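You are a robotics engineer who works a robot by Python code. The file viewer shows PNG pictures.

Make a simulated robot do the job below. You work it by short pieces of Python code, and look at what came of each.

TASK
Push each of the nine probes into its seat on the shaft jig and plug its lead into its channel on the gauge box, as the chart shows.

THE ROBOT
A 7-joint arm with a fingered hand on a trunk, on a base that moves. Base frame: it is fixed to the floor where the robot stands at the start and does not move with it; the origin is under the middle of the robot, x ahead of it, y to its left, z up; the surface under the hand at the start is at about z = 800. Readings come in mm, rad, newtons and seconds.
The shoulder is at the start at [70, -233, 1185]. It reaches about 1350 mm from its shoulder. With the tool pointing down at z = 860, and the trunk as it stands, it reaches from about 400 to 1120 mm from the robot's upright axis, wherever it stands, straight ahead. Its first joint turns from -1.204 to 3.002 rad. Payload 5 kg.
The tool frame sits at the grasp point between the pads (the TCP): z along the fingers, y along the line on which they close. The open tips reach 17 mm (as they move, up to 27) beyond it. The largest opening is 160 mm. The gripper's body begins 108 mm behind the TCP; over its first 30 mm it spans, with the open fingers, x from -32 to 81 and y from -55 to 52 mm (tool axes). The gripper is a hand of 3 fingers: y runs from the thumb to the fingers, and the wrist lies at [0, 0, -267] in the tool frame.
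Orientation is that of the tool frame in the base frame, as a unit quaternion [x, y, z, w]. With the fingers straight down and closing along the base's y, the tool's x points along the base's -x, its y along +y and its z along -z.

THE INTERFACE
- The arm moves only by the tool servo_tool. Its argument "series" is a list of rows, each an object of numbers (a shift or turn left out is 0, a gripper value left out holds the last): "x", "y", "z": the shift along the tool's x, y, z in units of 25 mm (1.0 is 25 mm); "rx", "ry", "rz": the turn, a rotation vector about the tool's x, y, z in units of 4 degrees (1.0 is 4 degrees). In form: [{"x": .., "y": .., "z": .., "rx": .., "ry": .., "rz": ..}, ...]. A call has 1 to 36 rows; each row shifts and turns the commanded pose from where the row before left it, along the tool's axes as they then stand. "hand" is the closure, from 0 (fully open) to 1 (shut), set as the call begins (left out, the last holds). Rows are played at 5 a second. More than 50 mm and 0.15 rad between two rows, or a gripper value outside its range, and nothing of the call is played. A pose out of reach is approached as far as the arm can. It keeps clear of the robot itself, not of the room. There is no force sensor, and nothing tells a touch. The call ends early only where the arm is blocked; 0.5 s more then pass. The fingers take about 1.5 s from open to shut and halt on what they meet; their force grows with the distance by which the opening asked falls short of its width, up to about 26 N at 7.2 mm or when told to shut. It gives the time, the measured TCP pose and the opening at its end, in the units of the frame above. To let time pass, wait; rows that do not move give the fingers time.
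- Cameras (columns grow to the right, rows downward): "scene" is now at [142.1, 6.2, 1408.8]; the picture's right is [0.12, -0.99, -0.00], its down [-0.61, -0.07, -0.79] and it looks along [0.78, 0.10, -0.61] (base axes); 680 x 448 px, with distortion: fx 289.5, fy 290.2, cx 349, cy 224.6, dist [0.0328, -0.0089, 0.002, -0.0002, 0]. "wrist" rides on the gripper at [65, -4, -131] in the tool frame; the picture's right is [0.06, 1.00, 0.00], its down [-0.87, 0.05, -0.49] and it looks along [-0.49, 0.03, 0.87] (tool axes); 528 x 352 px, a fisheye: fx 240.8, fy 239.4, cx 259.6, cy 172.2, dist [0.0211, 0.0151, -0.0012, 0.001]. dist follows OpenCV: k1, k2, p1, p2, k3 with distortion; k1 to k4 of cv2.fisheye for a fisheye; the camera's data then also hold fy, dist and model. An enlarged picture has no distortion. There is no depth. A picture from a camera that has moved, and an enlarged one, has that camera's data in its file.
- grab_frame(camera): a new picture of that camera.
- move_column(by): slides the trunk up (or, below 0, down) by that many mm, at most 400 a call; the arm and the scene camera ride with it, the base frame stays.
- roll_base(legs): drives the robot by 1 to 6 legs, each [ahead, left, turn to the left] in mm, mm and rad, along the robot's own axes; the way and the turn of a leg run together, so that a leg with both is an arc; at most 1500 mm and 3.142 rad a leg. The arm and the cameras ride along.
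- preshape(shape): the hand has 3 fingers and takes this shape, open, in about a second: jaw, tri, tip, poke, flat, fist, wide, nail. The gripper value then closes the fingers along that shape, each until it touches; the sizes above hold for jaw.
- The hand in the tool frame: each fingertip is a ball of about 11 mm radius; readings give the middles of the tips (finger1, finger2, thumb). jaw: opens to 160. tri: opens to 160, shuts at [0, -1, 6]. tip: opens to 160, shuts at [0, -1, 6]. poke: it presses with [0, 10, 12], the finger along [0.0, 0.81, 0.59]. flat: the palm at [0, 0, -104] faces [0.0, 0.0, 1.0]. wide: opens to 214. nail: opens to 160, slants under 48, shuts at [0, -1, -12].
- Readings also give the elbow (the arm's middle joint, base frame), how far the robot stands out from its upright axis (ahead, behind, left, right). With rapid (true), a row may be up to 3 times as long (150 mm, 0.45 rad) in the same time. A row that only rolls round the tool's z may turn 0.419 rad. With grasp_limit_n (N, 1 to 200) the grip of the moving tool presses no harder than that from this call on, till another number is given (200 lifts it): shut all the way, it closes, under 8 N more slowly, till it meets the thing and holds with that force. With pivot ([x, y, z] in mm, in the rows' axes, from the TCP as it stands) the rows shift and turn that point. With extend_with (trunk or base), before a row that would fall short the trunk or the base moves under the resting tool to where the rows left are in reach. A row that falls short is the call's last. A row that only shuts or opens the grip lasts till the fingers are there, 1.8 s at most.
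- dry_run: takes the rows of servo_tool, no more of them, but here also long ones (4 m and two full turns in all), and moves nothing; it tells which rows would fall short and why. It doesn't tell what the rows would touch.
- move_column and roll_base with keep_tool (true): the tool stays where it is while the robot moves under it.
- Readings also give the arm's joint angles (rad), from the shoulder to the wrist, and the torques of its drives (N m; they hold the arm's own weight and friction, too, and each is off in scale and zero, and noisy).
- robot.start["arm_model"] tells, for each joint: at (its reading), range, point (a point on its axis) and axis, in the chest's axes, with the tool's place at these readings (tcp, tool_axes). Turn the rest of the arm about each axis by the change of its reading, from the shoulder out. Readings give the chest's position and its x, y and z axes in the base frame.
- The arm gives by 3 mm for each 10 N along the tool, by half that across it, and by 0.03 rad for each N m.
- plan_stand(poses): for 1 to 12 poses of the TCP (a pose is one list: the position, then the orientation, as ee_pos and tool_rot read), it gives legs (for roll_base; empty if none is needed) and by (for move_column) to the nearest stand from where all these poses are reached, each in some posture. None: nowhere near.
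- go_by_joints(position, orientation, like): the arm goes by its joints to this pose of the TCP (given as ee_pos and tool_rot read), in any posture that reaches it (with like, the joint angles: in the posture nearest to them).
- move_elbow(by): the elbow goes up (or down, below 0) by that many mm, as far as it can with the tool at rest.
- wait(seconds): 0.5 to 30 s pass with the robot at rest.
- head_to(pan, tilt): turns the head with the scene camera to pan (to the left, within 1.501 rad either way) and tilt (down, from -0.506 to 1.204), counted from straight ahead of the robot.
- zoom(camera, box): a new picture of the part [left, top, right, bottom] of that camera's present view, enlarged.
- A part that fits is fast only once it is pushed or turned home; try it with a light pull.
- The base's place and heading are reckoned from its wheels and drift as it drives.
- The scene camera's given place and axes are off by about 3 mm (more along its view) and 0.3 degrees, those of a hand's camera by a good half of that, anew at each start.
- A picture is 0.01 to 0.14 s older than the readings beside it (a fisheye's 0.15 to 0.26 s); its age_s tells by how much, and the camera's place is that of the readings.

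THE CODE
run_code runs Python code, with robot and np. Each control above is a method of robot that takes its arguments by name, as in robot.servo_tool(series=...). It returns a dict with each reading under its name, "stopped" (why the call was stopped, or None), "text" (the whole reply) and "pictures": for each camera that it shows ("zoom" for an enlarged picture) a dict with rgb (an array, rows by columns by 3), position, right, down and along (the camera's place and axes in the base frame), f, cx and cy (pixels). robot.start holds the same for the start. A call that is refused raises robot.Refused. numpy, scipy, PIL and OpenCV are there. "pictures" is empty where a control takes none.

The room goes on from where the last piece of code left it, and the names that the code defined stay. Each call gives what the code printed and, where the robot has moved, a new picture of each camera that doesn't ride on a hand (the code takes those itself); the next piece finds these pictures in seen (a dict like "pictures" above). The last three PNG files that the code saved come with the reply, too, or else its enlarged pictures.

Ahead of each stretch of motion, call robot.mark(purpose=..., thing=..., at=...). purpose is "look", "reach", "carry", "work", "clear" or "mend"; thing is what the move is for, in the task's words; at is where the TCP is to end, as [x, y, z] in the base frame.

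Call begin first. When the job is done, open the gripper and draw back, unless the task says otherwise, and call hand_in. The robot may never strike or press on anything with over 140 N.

Request:
begin()

```text
The code runs in /workdir/runs/start0.
clock: 0.0
ee_pos: [688.1, -87.4, 1105.7]
tool_rot: [0.0, 1.0, 0.001, 0.0]
opening: 159.8
shape: jaw
fingertips: [[15.1, 90.2, 7.2], [-14.6, 90.4, 7.3], [0.2, -92.0, 4.6]]
joint angles: [2.203, 0.501, -1.826, 1.89, -1.461, 0.536, 1.347]
joint torques: [44.3, -7.26, 17.51, -6.95, 0.03, 0.13, 0.4]
elbow: [488.0, -471.8, 1477.3]
trunk travel left (down, up): [-575.0, 365.0]
robot x, y, heading: [0.3, -0.8, 0.001]
stands out: [748.0, 280.0, 280.0, 560.0]
chest position: [5.1, -4.3, 1183.7]
chest axes: [[1.0, 0.0, -0.0044], [0.0, 1.0, 0.0031], [0.0044, -0.0031, 1.0]]
head pan, tilt: [0.122, 0.656]
at 0 s; pictures: scene
```

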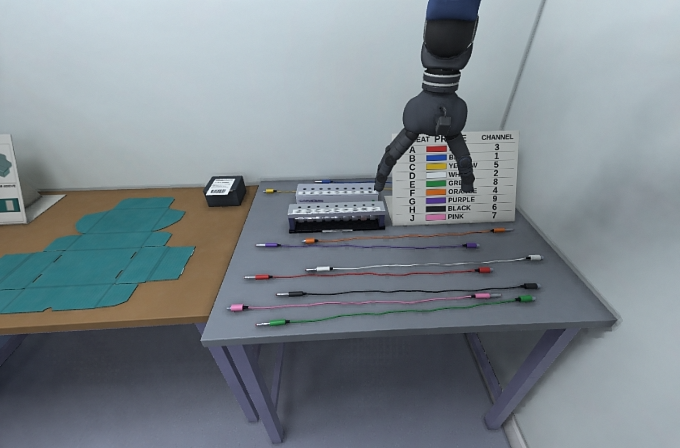

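```python
from PIL import Image
import json
print({k:(v if k!='pictures' else list(v.keys())) for k,v in robot.start.items()})
def save(p,name):
    Image.fromarray(p['rgb']).save(name)
r=robot.zoom(camera='scene',box=[380,120,530,235])
print(r['text']); 
print({k:(v if k!='rgb' else v.shape) for k,v in r['pictures']['zoom'].items()})
save(r['pictures']['zoom'],'z1.png')
r=robot.zoom(camera='scene',box=[255,160,405,260]); save(r['pictures']['zoom'],'z2.png')
r=robot.grab_frame(camera='wrist'); save(r['pictures']['wrist'],'w.png')
print({k:(v if k!='rgb' else v.shape) for k,v in r['pictures']['wrist'].items()})
```

```text
{'stopped': None, 'text': 'clock: 0.0\nee_pos: [688.1, -87.4, 1105.7]\ntool_rot: [0.0, 1.0, 0.001, 0.0]\nopening: 159.8\nshape: jaw\nfingertips: [[15.1, 90.2, 7.2], [-14.6, 90.4, 7.3], [0.2, -92.0, 4.6]]\njoint angles: [2.203, 0.501, -1.826, 1.89, -1.461, 0.536, 1.347]\njoint torques: [44.3, -7.26, 17.51, -6.95, 0.03, 0.13, 0.4]\nelbow: [488.0, -471.8, 1477.3]\ntrunk travel left (down, up): [-575.0, 365.0]\nrobot x, y, heading: [0.3, -0.8, 0.001]\nstands out: [748.0, 280.0, 280.0, 560.0]\nchest position: [5.1, -4.3, 1183.7]\nchest axes: [[1.0, 0.0, -0.0044], [0.0, 1.0, 0.0031], [0.0044, -0.0031, 1.0]]\nhead pan, tilt: [0.122, 0.656]', 'clock': 0.0, 'ee_pos': [688.1, -87.4, 1105.7], 'tool_rot': [0.0, 1.0, 0.001, 0.0], 'opening': 159.8, 'shape': 'jaw', 'fingertips': [[15.1, 90.2, 7.2], [-14.6, 90.4, 7.3], [0.2, -92.0, 4.6]], 'joint angles': [2.203, 0.501, -1.826, 1.89, -1.461, 0.536, 1.347], 'joint torques': [44.3, -7.26, 17.51, -6.95, 0.03, 0.13, 0.4], 'elbow': [488.0, -471.8, 1477.3], 'trunk travel left (down, up)': [-575.0, 365.0], 'robot x, y, heading': [0.3, -0.8, 0.001], 'stands out': [748.0, 280.0, 280.0, 560.0], 'chest position': [5.1, -4.3, 1183.7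], 'chest axes': [[1.0, 0.0, -0.0044], [0.0, 1.0, 0.0031], [0.0044, -0.0031, 1.0]], 'head pan, tilt': [0.122, 0.656], 'pictures': ['scene', 'wrist'], 'arm_model': {'at': [2.20191, 0.50039, -1.82544, 1.88949, -1.46119, 0.53547, 1.34757], 'range': [[-1.15192, 2.96706], [-0.40143, 2.56563], [-2.56563, 2.56563], [0.03491, 2.51327], [-1.46608, 1.46608], [-2.00713, 2.00713], [-3.00197, 3.00197]], 'point': [[64.8, -141.6, 1.3], [64.8, -229.5, 1.5], [183.8, -310.1, 89.5], [481.1, -466.0, 297.5], [629.5, -67.4, 275.9], [677.0, -78.5, 195.3], [677.4, -78.8, 140.3]], 'axis': [[0.0, -1.0, 0.0031], [0.5935, -0.0025, -0.8048], [0.7062, -0.4781, 0.5222], [-0.4771, 0.2236, 0.8499], [0.8345, -0.188, 0.518], [0.2217, 0.9751, -0.0033], [0.008, -0.0052, -1.0]], 'slides': [False, False, False, False, False, False, False], 'tcp': [679.1, -79.9, -71.4], 'tool_axes': [[-1.0, 0.0004, -0.008], [0.0004, 1.0, -0.0052], [0.008, -0.0052, -1.0]]}}
3.92 times; it has an f, cx and cy of its own
{'position': array([ 142.1,    6.2, 1408.8]), 'right': array([ 0.1213, -0.9926, -0.0036]), 'down': array([-0.6089, -0.0716, -0.79  ]), 'along': array([ 0.7839,  0.098 , -0.6131]), 'f': 1135.4, 'cx': -71.9, 'cy': 408.3, 'age_s': 0.031, 'rgb': (449, 680, 3)}
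{'position': array([ 624.7,  -91.3, 1235.5]), 'right': array([-6.070e-02,  9.982e-01, -4.000e-04]), 'down': array([0.8688, 0.053 , 0.4923]), 'along': array([ 0.4914,  0.0296, -0.8705]), 'f': 240.8, 'cx': 259.6, 'cy': 172.2, 'fy': 239.4, 'dist': array([ 0.0211,  0.0151, -0.0012,  0.001 ]), 'model': 'fisheye', 'age_s': 0.207, 'rgb': (352, 528, 3)}
at 0 s; pictures: z1.png, z2.png, w.png
```

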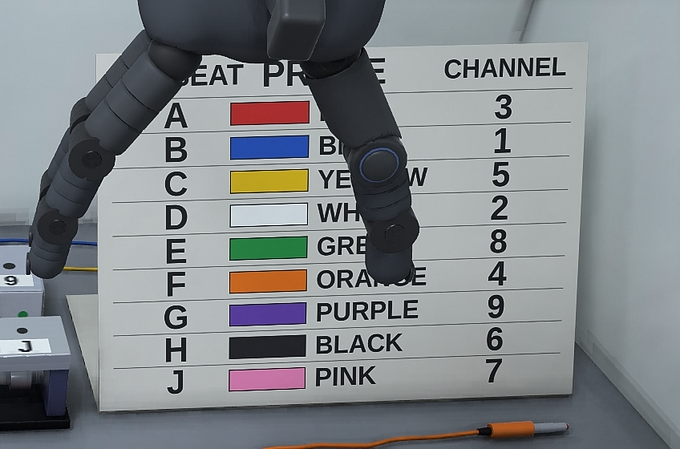

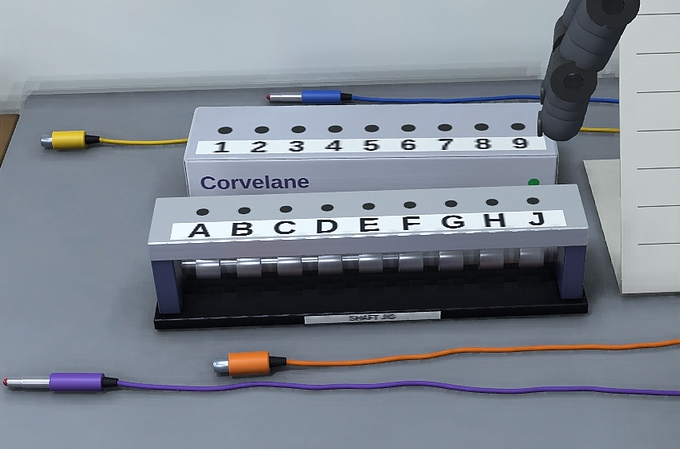

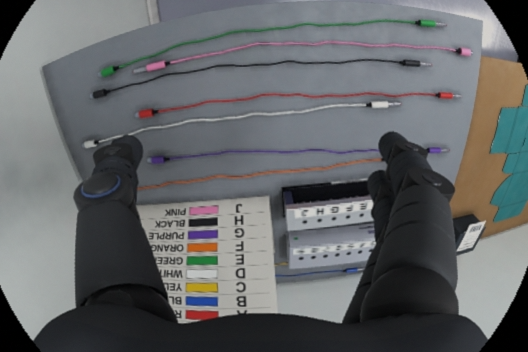

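```python
Z={}
def zm(name,box,cam='scene'):
    r=robot.zoom(camera=cam,box=box); p=r['pictures']['zoom']; Z[name]=p; save(p,name+'.png'); return p
zm('a',[215,225,365,335]); zm('b',[430,215,570,320]); zm('c',[215,160,555,340])
```

```text
at 0 s; pictures: a.png, b.png, c.png
```

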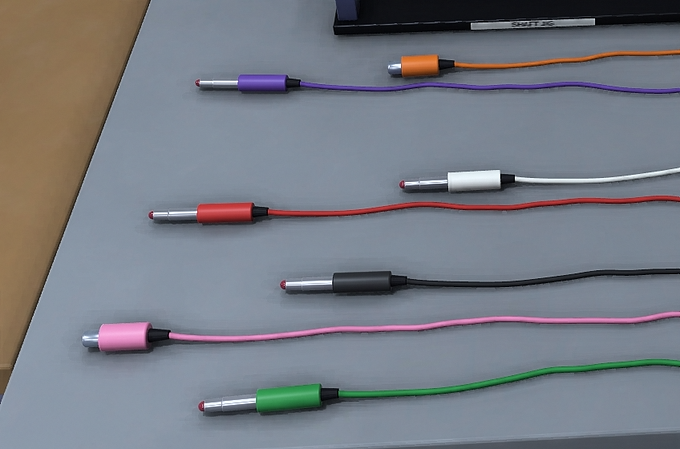

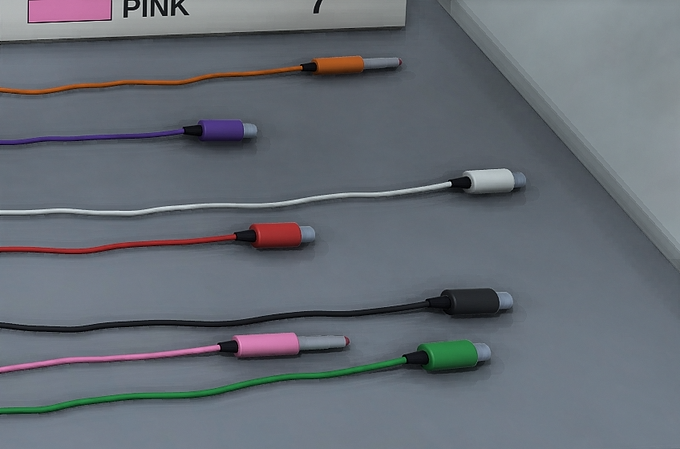

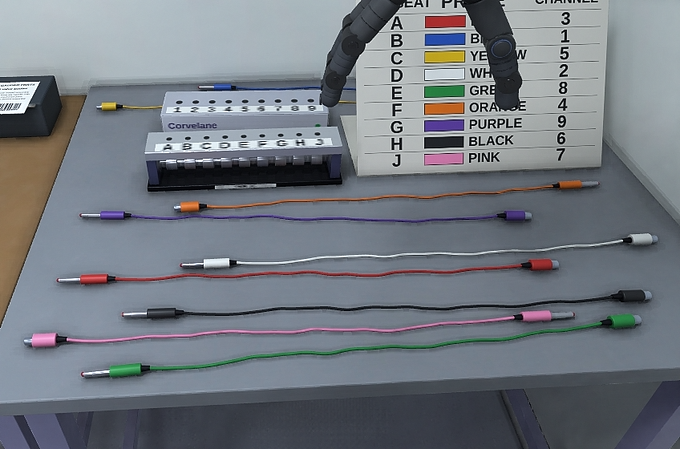

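```python
import cv2
from scipy.spatial.transform import Rotation as R
def ray(p,u,v):
    if 'dist' in p and p.get('dist') is not None:
        K=np.array([[p['f'],0,p['cx']],[0,p.get('fy',p['f']),p['cy']],[0,0,1.]])
        pt=np.array([[[u,v]]],float)
        if p.get('model')=='fisheye':
            x,y=cv2.fisheye.undistortPoints(pt,K,np.array(p['dist'],float))[0,0]
        else:
            x,y=cv2.undistortPoints(pt,K,np.array(p['dist'],float))[0,0]
    else:
        x=(u-p['cx'])/p['f']; y=(v-p['cy'])/p['f']
    d=x*np.array(p['right'])+y*np.array(p['down'])+np.array(p['along'])
    return np.array(p['position'],float),d/np.linalg.norm(d)
def onz(p,u,v,z):
    o,d=ray(p,u,v); return o+d*(z-o[2])/d[2]
def proj(p,P):
    P=np.atleast_2d(np.array(P,float))-np.array(p['position'])
    c=np.stack([P@np.array(p['right']),P@np.array(p['down']),P@np.array(p['along'])],1)
    if 'dist' in p and p.get('dist') is not None:
        K=np.array([[p['f'],0,p['cx']],[0,p.get('fy',p['f']),p['cy']],[0,0,1.]])
        if p.get('model')=='fisheye':
            return cv2.fisheye.projectPoints(c[None],np.zeros(3),np.zeros(3),K,np.array(p['dist'],float))[0][0]
        return cv2.projectPoints(c,np.zeros(3),np.zeros(3),K,np.array(p['dist'],float))[0][:,0]
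    return np.stack([p['f']*c[:,0]/c[:,2]+p['cx'],p['f']*c[:,1]/c[:,2]+p['cy']],1)
def tri(obs):
    A=np.zeros((3,3));b=np.zeros(3);rs=[]
    for p,u,v in obs:
        o,d=ray(p,u,v);M=np.eye(3)-np.outer(d,d);A+=M;b+=M@o;rs.append((o,M))
    X=np.linalg.solve(A,b)
    return X,[round(float(np.linalg.norm(M@(X-o))),2) for o,M in rs]
np.set_printoptions(precision=1,suppress=True,linewidth=160)
a=Z['a'];b=Z['b']
for n,pts in dict(purple=[(196,83),(239,83),(288,83),(301,83)],red=[(149,215),(198,213),(252,212),(268,211)],green=[(199,406),(257,401),(321,395),(338,393)],pinkplug=[(82,341),(100,338),(150,335),(170,334)],black=[(280,285),(333,283),(390,281),(407,280)],white=[(400,185),(448,182),(500,179),(515,178)],orplug=[(388,69),(402,67),(439,65),(455,63)]).items():
    print(n,[onz(a,u,v,807) for u,v in pts])
for n,pts in dict(orange=[(402,62),(363,64),(316,66),(302,67)],purpleplug=[(257,130),(243,130),(201,130),(184,131)],white=[(526,180),(513,180),(468,181),(450,182)],red=[(315,234),(300,235),(253,235),(234,236)],black=[(513,301),(498,302),(446,302),(427,303)],pink=[(350,341),(298,343),(236,346),(219,347)],green=[(491,352),(476,353),(423,357),(404,359)]).items():
    print(n,[onz(b,u,v,807) for u,v in pts])
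zm('d',[280,170,340,210]);zm('e',[335,170,395,210]); zm('f',[280,195,390,240])
```

```text
purple [array([774.6, 378.9, 807. ]), array([778.4, 346.6, 807. ]), array([782.8, 309.7, 807. ]), array([783.9, 299.9, 807. ])]
red [array([643.8, 360.7, 807. ]), array([649.4, 328.7, 807. ]), array([654.5, 293.1, 807. ]), array([656.6, 282.7, 807. ])]
green [array([508.5, 273.4, 807. ]), array([515.6, 241.5, 807. ]), array([523.8, 206.1, 807. ]), array([526.3, 196.7, 807. ])]
pinkplug [array([542.8, 360.1, 807. ]), array([546.2, 350.2, 807. ]), array([551.8, 321.1, 807. ]), array([554. , 309.3, 807. ])]
black [array([597.7, 254.9, 807. ]), array([603.2, 222.2, 807. ]), array([609. , 186.8, 807. ]), array([611. , 176.4, 807. ])]
white [array([690.3, 200.4, 807. ]), array([696.9, 168.2, 807. ]), array([703.9, 133.2, 807. ]), array([706.1, 123. , 807. ])]
orplug [array([807.3, 238.5, 807. ]), array([810.9, 228.4, 807. ]), array([816.5, 200.7, 807. ]), array([820.2, 188.9, 807. ])]
orange [array([ 949.6, -438.2,  807. ]), array([ 943.6, -407.8,  807. ]), array([ 936.8, -371.5,  807. ]), array([ 934.3, -360.6,  807. ])]
purpleplug [array([ 855.9, -310. ,  807. ]), array([ 854.7, -300. ,  807. ]), array([ 851.2, -270.1,  807. ]), array([ 848.6, -257.7,  807. ])]
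white [array([ 824.4, -481. ,  807. ]), array([ 823.4, -472.1,  807. ]), array([ 818.8, -441.2,  807. ]), array([ 816.3, -428.7,  807. ])]
red [array([ 755.1, -324.2,  807. ]), array([ 753. , -314.2,  807. ]), array([ 749.4, -283.8,  807. ]), array([ 747. , -271.3,  807. ])]
black [array([ 710.9, -430.5,  807. ]), array([ 709., -421.,  807.]), array([ 705.2, -389.2,  807. ]), array([ 703. , -377.3,  807. ])]
pink [array([ 666.9, -321.8,  807. ]), array([ 661.7, -290.5,  807. ]), array([ 655. , -253.2,  807. ]), array([ 653., -243.,  807.])]
green [array([ 668.3, -402.4,  807. ]), array([ 666.5, -393.3,  807. ]), array([ 659.7, -361.1,  807. ]), array([ 656.9, -349.5,  807. ])]
at 0 s; pictures: d.png, e.png, f.png
```

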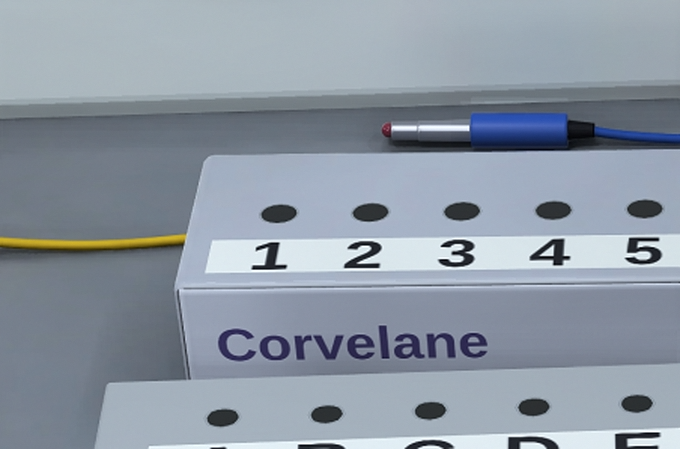

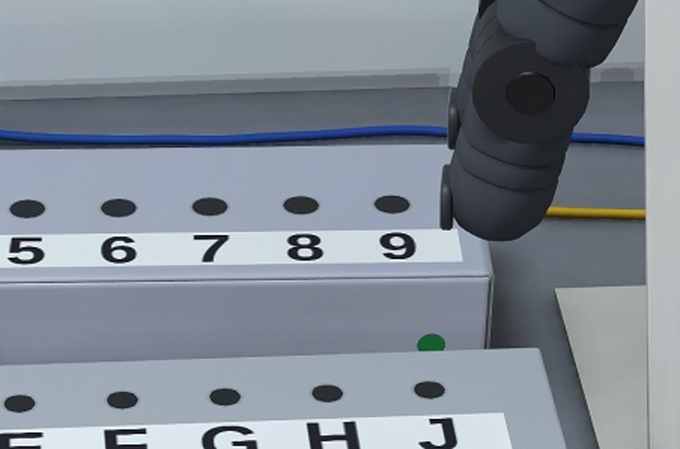

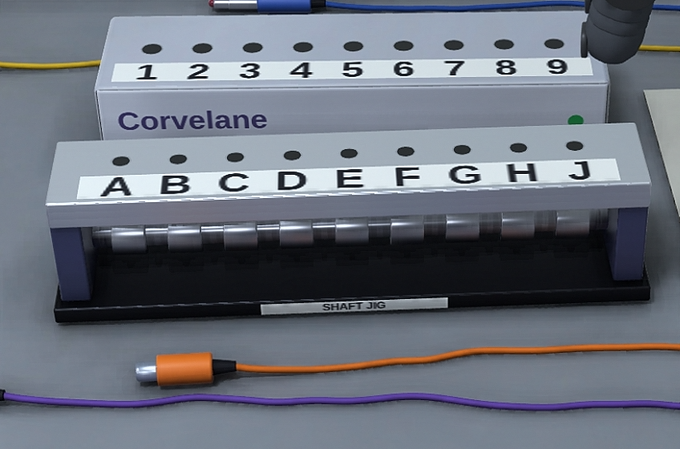

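```python
zm('w1',[270,175,400,290],'wrist'); zm('w2',[330,0,490,120],'wrist'); zm('w3',[60,50,220,180],'wrist')
for k in ['w1','w2','w3']: print({kk:(v if kk!='rgb' else v.shape) for kk,v in Z[k].items()})
```

```text
{'position': array([ 624.7,  -91.3, 1235.5]), 'right': array([-0.1,  1. , -0. ]), 'down': array([0.9, 0.1, 0.5]), 'along': array([ 0.5,  0. , -0.9]), 'f': 788.8, 'cx': -34.3, 'cy': 22.2, 'age_s': 0.207, 'rgb': (528, 528, 3)}
{'position': array([ 624.7,  -91.3, 1235.5]), 'right': array([-0.1,  1. , -0. ]), 'down': array([0.9, 0.1, 0.5]), 'along': array([ 0.5,  0. , -0.9]), 'f': 275.4, 'cx': -62.8, 'cy': 590.5, 'age_s': 0.207, 'rgb': (528, 528, 3)}
{'position': array([ 624.7,  -91.3, 1235.5]), 'right': array([-0.1,  1. , -0. ]), 'down': array([0.9, 0.1, 0.5]), 'along': array([ 0.5,  0. , -0.9]), 'f': 522.4, 'cx': 614.6, 'cy': 442.1, 'age_s': 0.207, 'rgb': (528, 528, 3)}
at 0 s; pictures: w1.png, w2.png, w3.png
```

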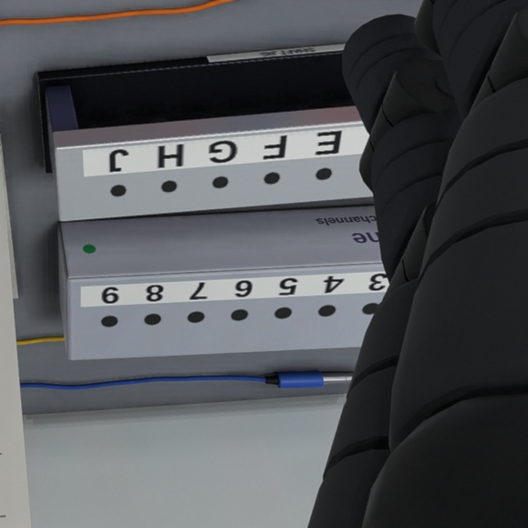

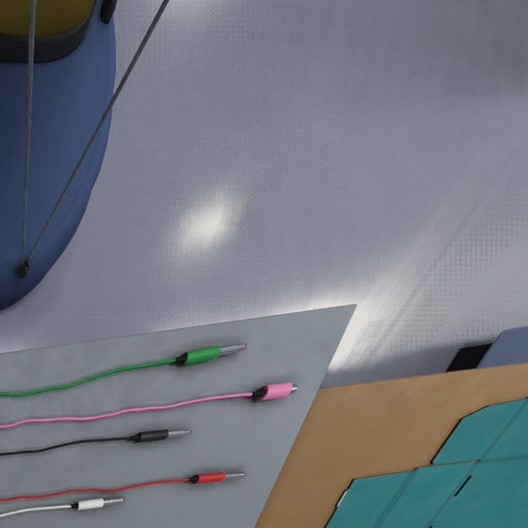

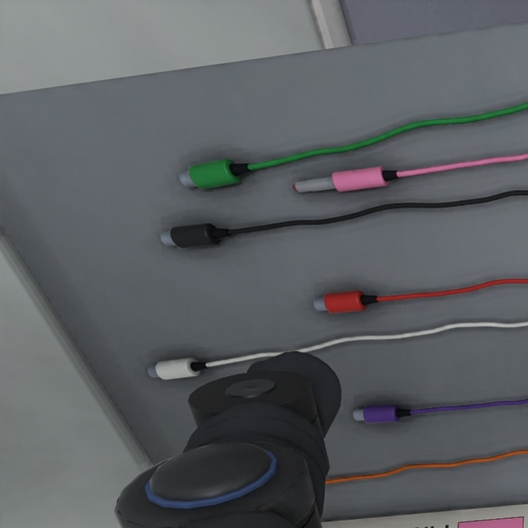

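```python
def blob(p,u,v,rad=14,thr=None):
    g=p['rgb'].astype(float).mean(2)
    u0,v0=int(round(u)),int(round(v))
    ys,xs=np.mgrid[max(0,v0-rad):v0+rad+1,max(0,u0-int(rad*1.6)):min(g.shape[1],u0+int(rad*1.6)+1)]
    s=g[ys,xs]; lo=np.percentile(s,3); hi=np.percentile(s,75)
    m=(s<(lo+hi)/2).astype(np.uint8)
    n,lab=cv2.connectedComponents(m)
    l=lab[v0-ys[0,0],u0-xs[0,0]]
    mm=lab==l
    return xs[mm].mean(),ys[mm].mean()
d,e,w1=Z['d'],Z['e'],Z['w1']
sc={'A':(d,222,417),'B':(d,326,413),'C':(d,430,410),'D':(d,534,407),'E':(d,637,403),'F':(e,122,399),'G':(e,224,396),'H':(e,327,393),'J':(e,429,389),
'1':(d,279,213),'2':(d,370,212),'3':(d,461,211),'4':(d,553,210),'5':(d,644,208),'6':(e,118,207),'7':(e,209,206),'8':(e,301,205),'9':(e,392,204)}
sc={k:(p,)+blob(p,u,v) for k,(p,u,v) in sc.items()}
wr={'J':(118,190),'H':(169,186),'G':(220,182),'F':(272,178),'E':(323,174),'9':(109,321),'8':(152,319),'7':(196,317),'6':(239,315),'5':(283,313),'4':(327,311)}
for k,(u,v) in wr.items():
    print(k,tri([sc[k],(w1,)+blob(w1,u,v,9)]))
w2,w3=Z['w2'],Z['w3']
print('green tip',tri([(a,200,406),(w2,245,346)]))
print('red tip',tri([(a,150,215),(w2,244,475)]))
print('pink tip',tri([(b,349,341),(w3,294,187)]))
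print('redplug',tri([(b,277,235),(w3,343,302)]))
print('greenplug',tri([(b,450,355),(w3,211,174)]))
print('blue tip back',tri([(d,596,130),(w1,265,380)]))
S=robot.start['pictures']['scene']
z1=robot.zoom(camera='scene',box=[380,120,530,235])['pictures']['zoom']
print('chart bottom',onz(z1,100,410,800),onz(z1,572,394,800),'foot back',onz(z1,67,296,800))
print('table',[onz(S,u,v,800) for u,v in [(201,341),(617,320),(260,181),(530,216)]])
W0=robot.start['pictures']['wrist']
```

```text
J (array([946.4,  23.9, 867.9]), [3.29, 3.29])
H (array([941.3,  54. , 867.8]), [3.06, 3.06])
G (array([936.2,  84.2, 867.7]), [2.81, 2.81])
F (array([930.8, 114.3, 867.9]), [2.6, 2.6])
E (array([925.6, 144.5, 867.9]), [2.43, 2.43])
9 (array([1091.6,   43.9,  843.9]), [3.28, 3.28])
8 (array([1087.2,   74.4,  844.3]), [3.02, 3.02])
7 (array([1082.4,  104.9,  844.6]), [2.81, 2.81])
6 (array([1077.4,  135.4,  845.1]), [2.57, 2.57])
5 (array([1072.8,  165.9,  845.5]), [2.39, 2.39])
4 (array([1067.8,  196.1,  845.9]), [2.23, 2.23])
green tip (array([510. , 273.2, 803.2]), [1.31, 1.31])
red tip (array([649.2, 363.3, 799.4]), [1.12, 1.12])
pink tip (array([ 664.5, -321.7,  810.7]), [2.21, 2.21])
redplug (array([ 746.5, -299.9,  813.1]), [3.25, 3.25])
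greenplug (array([ 659.2, -376.8,  813.4]), [2.89, 2.89])
blue tip back (array([1224.8,  210.2,  787.5]), [2.23, 2.23])
chart bottom [935.6 -45.7 800. ] [1007.6 -460.6  800. ] foot back [1118.8  -12.4  800. ]
table [array([460.1, 382.2, 800. ]), array([ 632.1, -570.4,  800. ]), array([1176. ,  515.6,  800. ]), array([1044.9, -522.6,  800. ])]
at 0 s; pictures: 014_zoom.png
```

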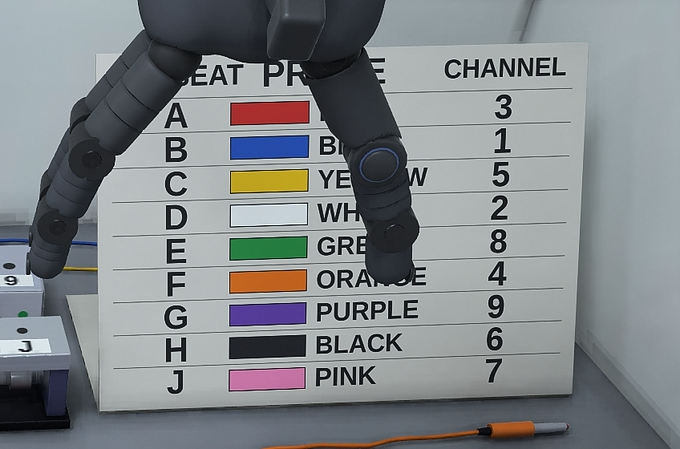

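```python
zm('h1',[360,60,490,200]); zm('h2',[365,155,425,200]); zm('h3',[220,298,300,335])
```

```text
at 0 s; pictures: h1.png, h2.png, h3.png
```

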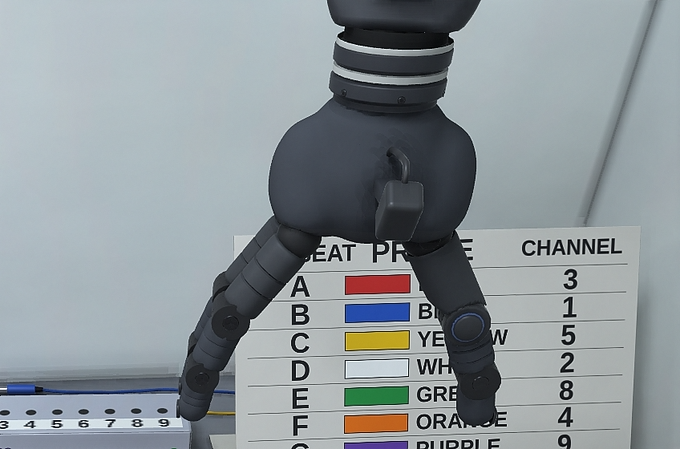

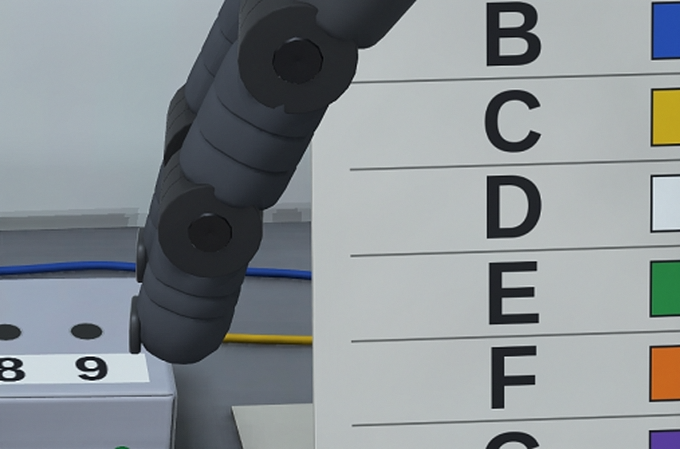

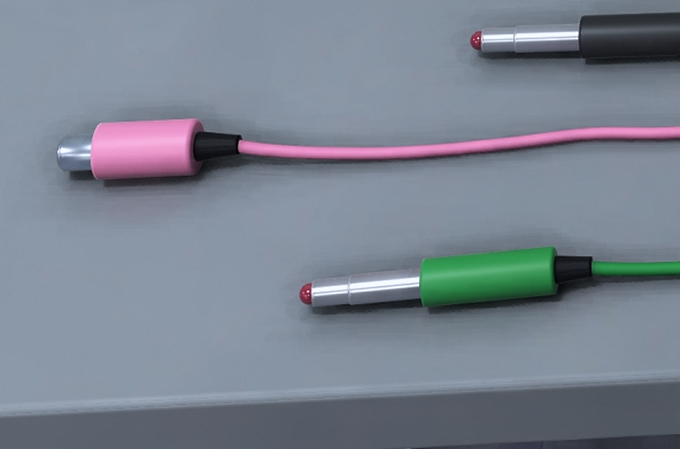

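```python
zm('h4',[340,115,450,235],'wrist'); zm('h5',[60,115,170,235],'wrist'); zm('h6',[180,150,330,250])
```

```text
at 0 s; pictures: h4.png, h5.png, h6.png
```

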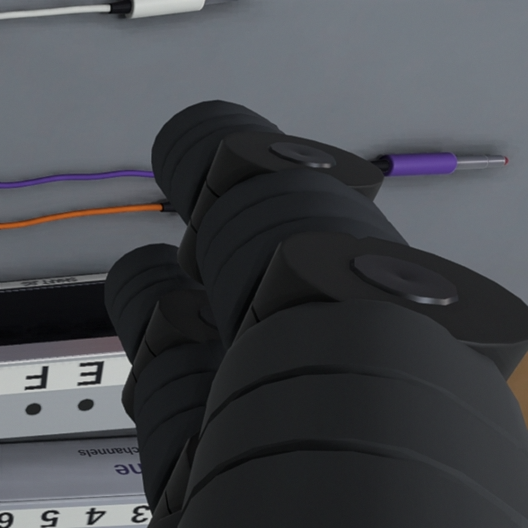

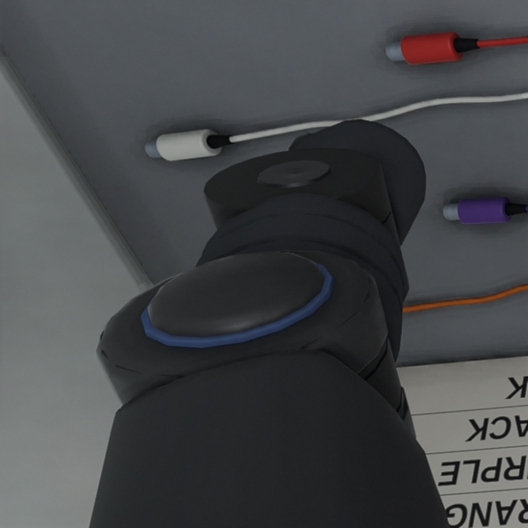

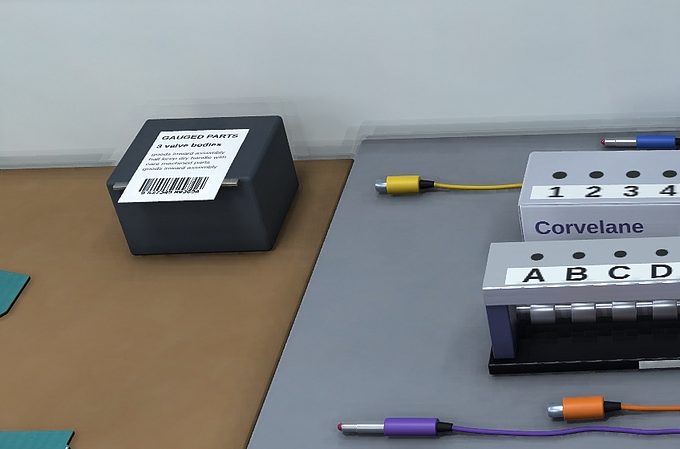

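```python
AM=robot.start['arm_model']
q0=np.array(AM['at']);PT=np.array(AM['point']);AX=np.array(AM['axis']);AX/=np.linalg.norm(AX,axis=1)[:,None]
RNG=np.array(AM['range']);TCP0=np.array(AM['tcp']);TA=np.array(AM['tool_axes']).T
def rot(a,t):
    K=np.array([[0,-a[2],a[1]],[a[2],0,-a[0]],[-a[1],a[0],0]]);return np.eye(3)+np.sin(t)*K+(1-np.cos(t))*K@K
def fk(q):
    Rm=np.eye(3);t=np.zeros(3);ps=[];axs=[]
    for i in range(7):
        ps.append(Rm@PT[i]+t);axs.append(Rm@AX[i])
        Ri=rot(AX[i],q[i]-q0[i]); t=Rm@(PT[i]-Ri@PT[i])+t; Rm=Rm@Ri
    return Rm@TCP0+t,Rm@TA,np.array(ps),np.array(axs)
np.set_printoptions(precision=3,suppress=True,linewidth=170)
p,Rm,ps,axs=fk(np.zeros(7));print(p,Rm,ps,axs,sep='\n')
O=np.array([460.1,382.2,0]);th=np.arctan2(0.177,0.984)
V=np.array([np.cos(th),np.sin(th),0]);U=np.array([np.sin(th),-np.cos(th),0]);ZZ=np.array([0,0,1.])
def uv(P): P=np.array(P)-O; return np.array([P@U,P@V,P[2]])
def xyz(u,v,z): return O+u*U+v*V+z*ZZ
h6=Z['h6']
print('yellow plug',[uv(onz(h6,u,v,808)) for u,v in [(376,185),(387,185),(419,185),(436,185)]])
print('blue',[uv(onz(d,u,v,807)) for u,v in [(382,130),(471,130),(568,130),(596,130)]])
print('table back',[uv(onz(h6,u,v,800)) for u,v in [(360,138),(680,128),(247,448)]])
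print('black box',[uv(onz(h6,u,v,800)) for u,v in [(130,252),(272,250),(298,185)]], uv(onz(h6,255,178,860)))
print('brown front',[uv(onz(S,u,v,800)) for u,v in [(5,329),(205,316)]])
print('legs',[uv(onz(S,u,v,0)) for u,v in [(275,442),(492,428),(252,422)]])
print('chart top',[uv(tri([(z1,u,v),(W0,uu,vv)])[0]) for u,v,uu,vv in [(100,410,270,197),(272,113,202,314),(270,379,203,210)]])
print('yellow right',uv(onz(e,640,214,802)),'blue right',uv(onz(e,640,140,802)))
print('robot',uv([0,0,0]))
```

```text
[   70.447  -233.675 -1345.124]
[[ 0.     1.     0.004]
 [ 1.     0.    -0.003]
 [-0.003  0.004 -1.   ]]
[[   64.8    -141.6       1.3  ]
 [   64.741  -229.5       1.615]
 [   65.461  -230.043  -166.909]
 [  104.838  -231.324  -559.852]
 [   68.876  -232.588  -984.206]
 [   69.29   -232.856 -1078.416]
 [   69.557  -233.005 -1133.418]]
[[ 0.    -1.     0.003]
 [-1.    -0.    -0.004]
 [ 0.004 -0.003 -1.   ]
 [-0.    -1.     0.003]
 [-1.    -0.    -0.004]
 [ 0.    -1.     0.003]
 [ 0.004 -0.003 -1.   ]]
yellow plug [array([ 29.284, 629.98 , 808.   ]), array([ 39.004, 629.373, 808.   ]), array([ 67.273, 627.61 , 808.   ]), array([ 82.287, 626.673, 808.   ])]
blue [array([224.472, 696.638, 807.   ]), array([257.602, 694.556, 807.   ]), array([293.694, 692.288, 807.   ]), array([304.11 , 691.633, 807.   ])]
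table back [array([ -4.649, 730.7  , 800.   ]), array([298.136, 731.079, 800.   ]), array([ -2.259, 298.969, 800.   ])]
black box [array([-160.353,  548.119,  800.   ]), array([-42.903, 543.832, 800.   ]), array([-44.375, 647.781, 800.   ])] [-46.546 559.805 860.   ]
brown front [array([-459.832,   63.31 ,  800.   ]), array([-13.211,  65.579, 800.   ])]
legs [array([35.663, 38.99 ,  0.   ]), array([922.901,  37.798,   0.   ]), array([-70.965, 114.356,   0.   ])]
chart top [array([506.724, 389.304, 800.904]), array([ 638.178,  462.318, 1038.719]), array([651.809, 385.718, 831.605])]
yellow right [541.434 624.487 802.   ] blue right [550.652 677.495 802.   ]
robot [ 294.708 -520.496    0.   ]
at 0 s; pictures: none, as the robot has not moved
```

```python
robot.mark(purpose='reach',thing='pink probe',at=[658,-272,812])
r=robot.preshape(shape='tip'); print(r['text'])
zm('h1',[360,60,490,200]); zm('fl',[440,330,600,448])
```

```text
clock: 0.9
ee_pos: [688.2, -87.7, 1105.5]
tool_rot: [0.0, 1.0, 0.001, 0.0]
opening: 159.8
shape: tip
fingertips: [[15.1, 90.2, 7.2], [-14.6, 90.4, 7.3], [0.2, -92.0, 4.6]]
joint angles: [2.201, 0.501, -1.826, 1.888, -1.461, 0.536, 1.347]
joint torques: [44.06, -6.71, 17.84, -6.48, 0.01, 0.09, 0.49]
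elbow: [488.0, -471.8, 1477.3]
trunk travel left (down, up): [-575.0, 365.0]
robot x, y, heading: [0.3, -0.8, 0.001]
stands out: [748.0, 280.0, 280.0, 561.0]
chest position: [5.1, -4.3, 1183.7]
chest axes: [[1.0, 0.0, -0.0044], [0.0, 1.0, 0.0031], [0.0044, -0.0031, 1.0]]
head pan, tilt: [0.122, 0.656]
at 1 s; pictures: scene, h1.png, fl.png
```

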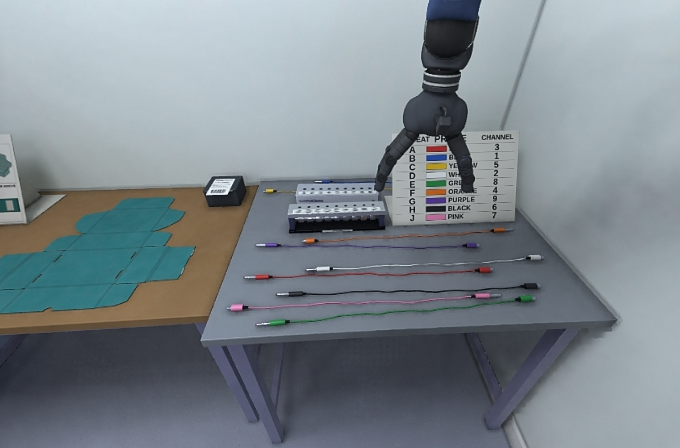

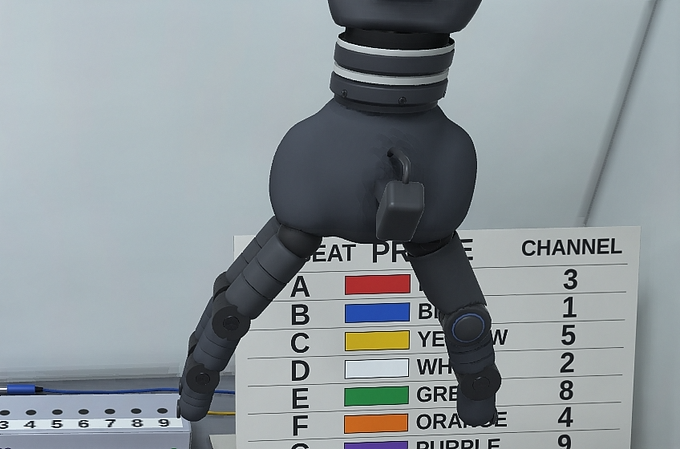

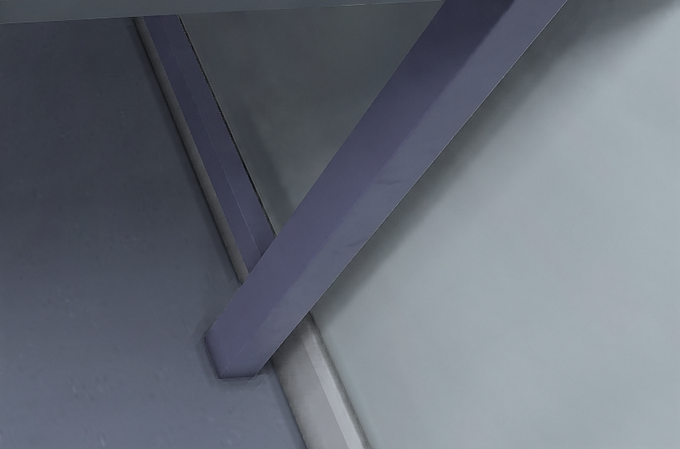

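```python
fl=Z['fl']
print([uv(onz(fl,u,v,0)) for u,v in [(305,448),(273,365),(135,20),(240,280)]])
c=zm('cn',[490,0,560,130])
from scipy.optimize import least_squares
def ik(P,Rt,qi,w=0.0,qref=None,marg=0.05):
    def f(q):
        p,Rm,_,_=fk(q)
        e=np.r_[(p-P),300*R.from_matrix(Rm@Rt.T).as_rotvec()]
        return np.r_[e,w*(q-(qi if qref is None else qref))]
    s=least_squares(f,np.clip(qi,RNG[:,0]+marg+1e-3,RNG[:,1]-marg-1e-3),bounds=(RNG[:,0]+marg,RNG[:,1]-marg),max_nfev=80)
    return s.x,np.linalg.norm(s.fun[:6])
def frame(x,z):
    z=np.array(z,float);z/=np.linalg.norm(z);x=np.array(x,float);x=x-z*(x@z);x/=np.linalg.norm(x);return np.stack([x,np.cross(z,x),z],1)
def tochest(P,Rt,st):
    bx,by,h,cz=st;Rb=rot(ZZ,h)
    return Rb.T@(P-np.array([bx,by,cz]))-np.array([5,-4,0]),Rb.T@Rt
def fromchest(p,st):
    bx,by,h,cz=st;Rb=rot(ZZ,h);return (Rb@(p+np.array([5,-4,0])).T).T+np.array([bx,by,cz])
rng=np.random.default_rng(0)
def sols(P,Rt,st,n=12):
    p,Rc=tochest(P,Rt,st);out=[]
    for i in range(n):
        qi=rng.uniform(RNG[:,0],RNG[:,1]) if i else q0
        q,e=ik(p,Rc,qi,w=0.3)
        if e<1: out.append(q)
    return out
def hz(yaw): # tool level, yaw from U toward V
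    return frame(ZZ,np.cos(yaw)*U+np.sin(yaw)*V)
import time;t0=time.time()
for bu,bv,hd in [(295,-520,-10),(0,-330,0),(-100,-330,-20),(100,-330,0)]:
    b_=xyz(bu,bv,0);st=(b_[0],b_[1],th+np.radians(hd),1184)
    for nm,P,Rt in [('J',xyz(438,416,895),hz(0)),('A',xyz(194,416,895),hz(0)),('9',xyz(443,565,872),hz(0)),('1',xyz(199,565,872),hz(0))]:
        ss=sols(P,Rt,st)
        ss.sort(key=lambda q:np.abs(q-q0).sum())
        print(bu,bv,hd,nm,len(ss),[(np.round(q,2).tolist(),uv(fromchest(fk(q)[2][3],st)).round()) for q in ss[:2]])
print(time.time()-t0)
```

```text
[array([966.86 , -32.451,  -0.   ]), array([968.597,  42.392,   0.   ]), array([971.351, 457.027,   0.   ]), array([970.305, 127.356,   0.   ])]
295 -520 -10 J 0 []
295 -520 -10 A 0 []
295 -520 -10 9 0 []
295 -520 -10 1 0 []
0 -330 0 J 0 []
0 -330 0 A 0 []
0 -330 0 9 0 []
0 -330 0 1 0 []
-100 -330 -20 J 0 []
-100 -330 -20 A 0 []
-100 -330 -20 9 0 []
-100 -330 -20 1 0 []
100 -330 0 J 0 []
100 -330 0 A 0 []
100 -330 0 9 0 []
100 -330 0 1 0 []
31.264517784118652
at 1 s; pictures: cn.png
```

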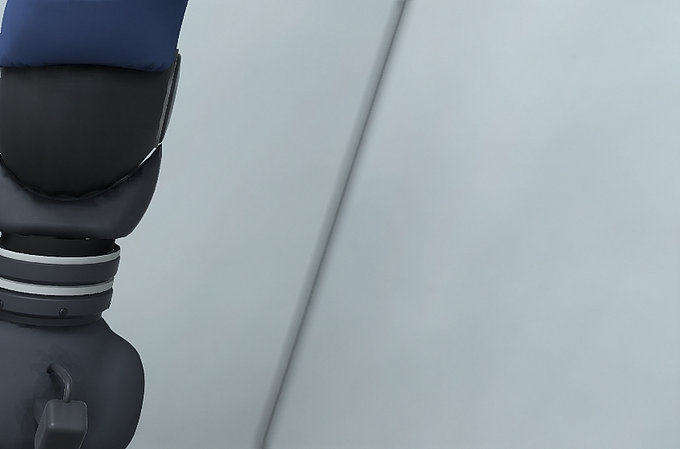

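```python
def wall_v(p,u,v,uw):
    o,dd=ray(p,u,v);t=(uw-uv(o)[0])/(dd@U);return uv(o+t*dd)
print('corner',wall_v(c,405,0,985),wall_v(c,262,448,985))
uu_,ss_,vv_=np.linalg.svd(TA);TA=uu_@vv_
def logR(M):
    t=np.arccos(np.clip((np.trace(M)-1)/2,-1,1));w=np.array([M[2,1]-M[1,2],M[0,2]-M[2,0],M[1,0]-M[0,1]])
    if t>3.1: return R.from_matrix(M).as_rotvec()
    return w/2 if t<1e-6 else w*t/(2*np.sin(t))
def ik(P,Rt,qi,marg=0.03,it=60):
    lo,hi=RNG[:,0]+marg,RNG[:,1]-marg;q=np.clip(qi,lo,hi)
    for k in range(it):
        p,Rm,ps,axs=fk(q)
        e=np.r_[P-p,300*logR(Rt@Rm.T)];n=np.linalg.norm(e)
        if n<0.2:break
        J=np.r_[np.cross(axs,p-ps).T,300*axs.T]
        free=np.ones(7,bool)
        for _ in range(3):
            Jf=J*free;dq=Jf.T@np.linalg.solve(Jf@Jf.T+(25+n*2)*np.eye(6),e)
            bad=((q<=lo+1e-6)&(dq<0))|((q>=hi-1e-6)&(dq>0))
            if not bad.any():break
            free&=~bad
        m=np.abs(dq).max()
        if m>0.4:dq*=0.4/m
        q=np.clip(q+dq,lo,hi)
    return q,n
def sols(P,Rt,st,n=12):
    p,Rc=tochest(P,Rt,st);out=[];best=1e9
    for i in range(n):
        qi=rng.uniform(RNG[:,0],RNG[:,1]) if i else q0
        q,e=ik(p,Rc,qi);best=min(best,e)
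        if e<1: out.append(q)
    return out,best
t0=time.time()
print(sols(np.array([700,-80,900.]),frame([-1,0,0],[0,0,-1]),(0,0,0,1184),4))
for bu,bv,hd in [(295,-520,-10),(0,-330,0),(-100,-330,-20),(-200,-300,-30),(-300,-280,-40)]:
    b_=xyz(bu,bv,0);st=(b_[0],b_[1],th+np.radians(hd),1184)
    for nm,P,Rt in [('J',xyz(438,416,895),hz(0)),('J30',xyz(438,416,895),hz(.5)),('A',xyz(194,416,895),hz(0)),('A30',xyz(194,416,895),hz(.5))]:
        ss,be=sols(P,Rt,st)
        ss.sort(key=lambda q:np.abs(q-q0).sum())
        print(bu,bv,hd,nm,len(ss),round(be),[(np.round(q,2).tolist(),uv(fromchest(fk(q)[2][3],st)).round()) for q in ss[:1]])
print(time.time()-t0)
```

```text
corner [ 985.     737.697 1396.52 ] [985.    737.026 989.38 ]
([array([ 1.955,  0.492, -1.943,  1.937, -1.277,  0.254,  1.418])], np.float64(0.0014214410462234912))
295 -520 -10 J 0 122 []
295 -520 -10 J30 0 49 []
295 -520 -10 A 0 169 []
295 -520 -10 A30 0 62 []
0 -330 0 J 2 0 [([0.48, -0.36, 0.1, 1.67, 1.44, 0.34, 0.99], array([ 42.,  18., 735.]))]
0 -330 0 J30 2 0 [([0.25, 0.01, -0.28, 1.99, 1.44, -0.2, 0.93], array([231., -87., 650.]))]
0 -330 0 A 0 115 []
0 -330 0 A30 0 1 []
-100 -330 -20 J 0 10 []
-100 -330 -20 J30 2 0 [([0.26, -0.35, -0.14, 1.84, 0.91, -0.13, 0.92], array([  17., -114.,  688.]))]
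-100 -330 -20 A 0 111 []
-100 -330 -20 A30 5 0 [([0.28, -0.34, -0.67, 1.72, 1.44, 0.0, 0.98], array([   5., -110.,  693.]))]
-200 -300 -30 J 1 0 [([0.56, -0.37, -0.24, 1.36, 1.4, 0.1, 1.12], array([  8.,  16., 764.]))]
-200 -300 -30 J30 4 0 [([0.29, -0.37, -0.12, 1.78, 0.75, -0.2, 0.97], array([-48., -93., 695.]))]
-200 -300 -30 A 0 86 []
-200 -300 -30 A30 3 0 [([0.32, -0.24, -0.79, 1.75, 1.44, -0.17, 1.02], array([  -2., -105.,  683.]))]
-300 -280 -40 J 2 0 [([0.63, -0.37, -0.32, 1.21, 1.33, 0.0, 1.21], array([-23.,  16., 786.]))]
-300 -280 -40 J30 5 0 [([1.48, 0.39, -1.87, 1.62, -1.0, -1.67, -1.81], array([ 403.,  -86., 1127.]))]
-300 -280 -40 A 0 66 []
-300 -280 -40 A30 3 0 [([0.24, -0.34, -0.67, 1.75, 1.12, -0.17, 1.01], array([-134., -127.,  685.]))]
11.69020128250122
at 1 s; pictures: none, as the robot has not moved
```

```python
def pinchR(t,n,theta,roll=np.radians(25.5)):
    t=np.array(t,float);t/=np.linalg.norm(t);n=np.array(n,float);n=n-t*(n@t);n/=np.linalg.norm(n)
    z=np.sin(theta)*t+np.cos(theta)*n;e=np.cos(theta)*t-np.sin(theta)*n;L=np.cross(z,e)
    return np.stack([np.cos(roll)*e-np.sin(roll)*L,np.sin(roll)*e+np.cos(roll)*L,z],1)
def hd(a): a=np.radians(a); return np.cos(a)*U+np.sin(a)*V
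TH=np.radians(55)
tg={'pinkP':(xyz(680,75,811),pinchR(U,-ZZ,TH)),'blackP':(xyz(210,110,811),pinchR(-U,-ZZ,TH)),'purpP':(xyz(120,308,811),pinchR(-U,-ZZ,TH)),
'orP':(xyz(840,335,811),pinchR(U,-ZZ,TH)),'greenP':(xyz(170,28,811),pinchR(-U,-ZZ,TH)),'yelP':(xyz(680,625,811),pinchR(U,-ZZ,TH)),'bluP':(xyz(285,694,811),pinchR(hd(165),-ZZ,TH)),
'plugR':(xyz(720,150,811),pinchR(hd(-30),-ZZ,TH))}
for s,u_,v_,z_ in [('J',438,416,897),('A',194,416,897),('9',443,565,872),('1',199,565,872)]:
    for a_ in [0,30,150,180]:
        tg[s+'_%d'%a_]=(xyz(u_,v_,z_),pinchR(-ZZ,hd(a_),TH))
def nullwalk(P,Rt,st,q):
    p,Rc=tochest(P,Rt,st);out=[]
    for sg in (1,-1):
        qq=q.copy();prev=None
        for k in range(25):
            pp,Rm,ps,axs=fk(qq);J=np.r_[np.cross(axs,pp-ps).T,300*axs.T];nv=np.linalg.svd(J)[2][-1]
            nv=nv*sg*np.sign(nv[2]) if prev is None else nv*np.sign(nv@prev)
            prev=nv;q2,e=ik(p,Rc,qq+0.12*nv,it=10)
            if e>1 or np.abs(q2-qq).max()<0.02:break
            qq=q2;out.append(qq)
    return [q]+out
def margin(q): return np.minimum(q-RNG[:,0],RNG[:,1]-q).min()
def best(P,Rt,st):
    p,Rc=tochest(P,Rt,st)
    for q7 in (1.3,-1.3,0,2.5,-2.5):
        qi=np.array([1.9,0.6,-1.8,1.5,-0.8,0,q7]);q,e=ik(p,Rc,qi)
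        if e<1:
            L=nullwalk(P,Rt,st,q);L=[x for x in L if fromchest(fk(x)[2][3],st)[2]>1050]
            if L: return max(L,key=margin)
def show(bu,bv,hdg,cz,keys=None):
    b_=xyz(bu,bv,0);st=(b_[0],b_[1],th+np.radians(hdg),cz);print('stand',bu,bv,hdg,cz)
    for k in keys or tg:
        q=best(*tg[k],st)
        print('  ',k,None if q is None else (np.round(q,2).tolist(),round(margin(q),2),uv(fromchest(fk(q)[2][3],st)).round().tolist()))
t0=time.time();show(295,-520,-10,1184);show(100,-330,0,1284);print(time.time()-t0)
```

```text
stand 295 -520 -10 1184
   pinkP None
   blackP ([1.31, 0.58, -1.6, 1.98, -0.61, 0.12, 2.28], np.float64(0.53), [890.0, -71.0, 1062.0])
   purpP ([1.38, 0.26, -1.61, 1.43, -0.64, 0.36, 2.2], np.float64(0.66), [738.0, 24.0, 1082.0])
   orP None
   greenP ([1.35, 0.55, -1.71, 2.14, -0.51, -0.04, 2.37], np.float64(0.38), [878.0, -58.0, 1076.0])
   yelP None
   bluP None
   plugR None
   J_0 None
   J_30 ([2.0, -0.16, -2.36, 1.28, -1.26, 0.18, 1.76], np.float64(0.2), [511.0, 31.0, 1393.0])
   J_150 ([1.76, 0.5, -1.9, 1.48, -0.73, 0.3, -0.54], np.float64(0.67), [858.0, -38.0, 1273.0])
   J_180 ([1.78, 0.37, -1.99, 1.2, -0.82, 0.75, -1.1], np.float64(0.58), [796.0, -2.0, 1284.0])
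   A_0 None
   A_30 None
   A_150 ([1.64, 0.19, -1.69, 1.38, -0.87, 0.1, -0.42], np.float64(0.6), [704.0, 44.0, 1225.0])
   A_180 ([1.67, 0.1, -1.75, 1.1, -0.95, 0.54, -1.0], np.float64(0.5), [653.0, 57.0, 1235.0])
   9_0 None
   9_30 None
   9_150 ([1.67, 0.23, -1.9, 0.89, -0.79, 0.54, -0.76], np.float64(0.64), [727.0, 36.0, 1229.0])
   9_180 ([1.63, -0.04, -2.38, 0.35, -0.59, 1.31, -1.07], np.float64(0.18), [585.0, 69.0, 1193.0])
   1_0 None
   1_30 None
   1_150 ([1.64, -0.06, -1.85, 0.77, -0.8, 0.43, -0.62], np.float64(0.34), [566.0, 70.0, 1215.0])
   1_180 ([1.59, -0.28, -2.44, 0.27, -0.28, 1.25, -0.61], np.float64(0.12), [452.0, 64.0, 1171.0])
stand 100 -330 0 1284
   pinkP None
   blackP ([0.32, 1.16, -0.8, 2.32, -0.79, 0.08, 1.88], np.float64(0.2), [838.0, -155.0, 1059.0])
   purpP ([0.92, 0.9, -1.27, 1.97, -0.74, 0.16, 2.0], np.float64(0.55), [752.0, 47.0, 1067.0])
   orP ([0.51, 1.11, -0.96, 1.75, 0.83, -1.97, 2.41], np.float64(0.04), [825.0, -106.0, 1058.0])
   greenP ([0.31, 1.18, -0.95, 2.46, -0.67, -0.08, 1.88], np.float64(0.06), [842.0, -165.0, 1063.0])
   yelP ([1.58, 0.28, -2.54, 0.84, -1.41, -0.15, -1.35], np.float64(0.03), [466.0, 286.0, 1262.0])
   bluP ([1.32, 0.64, -1.67, 1.02, -0.57, 0.69, 2.01], np.float64(0.89), [641.0, 196.0, 1169.0])
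   plugR None
   J_0 ([1.99, 0.33, -2.48, 1.79, -1.35, 0.09, 2.4], np.float64(0.08), [492.0, 243.0, 1483.0])
   J_30 ([1.98, 0.48, -2.39, 2.0, -1.35, -0.28, 2.04], np.float64(0.12), [570.0, 218.0, 1467.0])
   J_150 ([1.45, 1.23, -1.62, 1.93, -0.86, 0.12, -0.79], np.float64(0.59), [851.0, -40.0, 1258.0])
   J_180 ([1.72, 1.09, -1.97, 1.72, -0.9, 0.51, -1.28], np.float64(0.57), [815.0, 30.0, 1317.0])
   A_0 ([1.97, -0.06, -2.41, 1.63, -1.34, 0.35, 2.57], np.float64(0.12), [272.0, 265.0, 1479.0])
   A_30 ([2.0, 0.01, -2.36, 1.85, -1.29, 0.0, 2.3], np.float64(0.17), [310.0, 262.0, 1495.0])
   A_150 ([1.29, 0.89, -1.41, 2.02, -0.97, -0.19, -0.49], np.float64(0.49), [747.0, 109.0, 1189.0])
   A_180 ([1.63, 0.82, -1.86, 1.85, -0.79, 0.28, -0.92], np.float64(0.66), [721.0, 148.0, 1302.0])
   9_0 ([1.84, 0.24, -2.46, 1.32, -1.37, 0.14, 2.09], np.float64(0.1), [442.0, 278.0, 1408.0])
   9_30 ([1.86, 0.42, -2.33, 1.59, -1.28, -0.24, 1.74], np.float64(0.19), [538.0, 248.0, 1413.0])
   9_150 ([1.55, 1.0, -1.8, 1.55, -0.78, 0.28, -0.86], np.float64(0.69), [785.0, 76.0, 1273.0])
   9_180 ([1.66, 0.83, -2.0, 1.28, -0.9, 0.69, -1.4], np.float64(0.57), [724.0, 145.0, 1308.0])
   1_0 ([1.82, -0.15, -2.52, 1.13, -1.38, 0.42, 2.22], np.float64(0.05), [227.0, 282.0, 1395.0])
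   1_30 ([1.88, -0.01, -2.41, 1.45, -1.25, 0.03, 1.99], np.float64(0.16), [299.0, 282.0, 1434.0])
   1_150 ([1.57, 0.73, -1.83, 1.66, -0.71, 0.05, -0.56], np.float64(0.74), [681.0, 182.0, 1277.0])
   1_180 ([1.62, 0.63, -1.92, 1.43, -0.77, 0.49, -1.07], np.float64(0.65), [636.0, 214.0, 1299.0])
3.1430323123931885
at 1 s; pictures: none, as the robot has not moved
```

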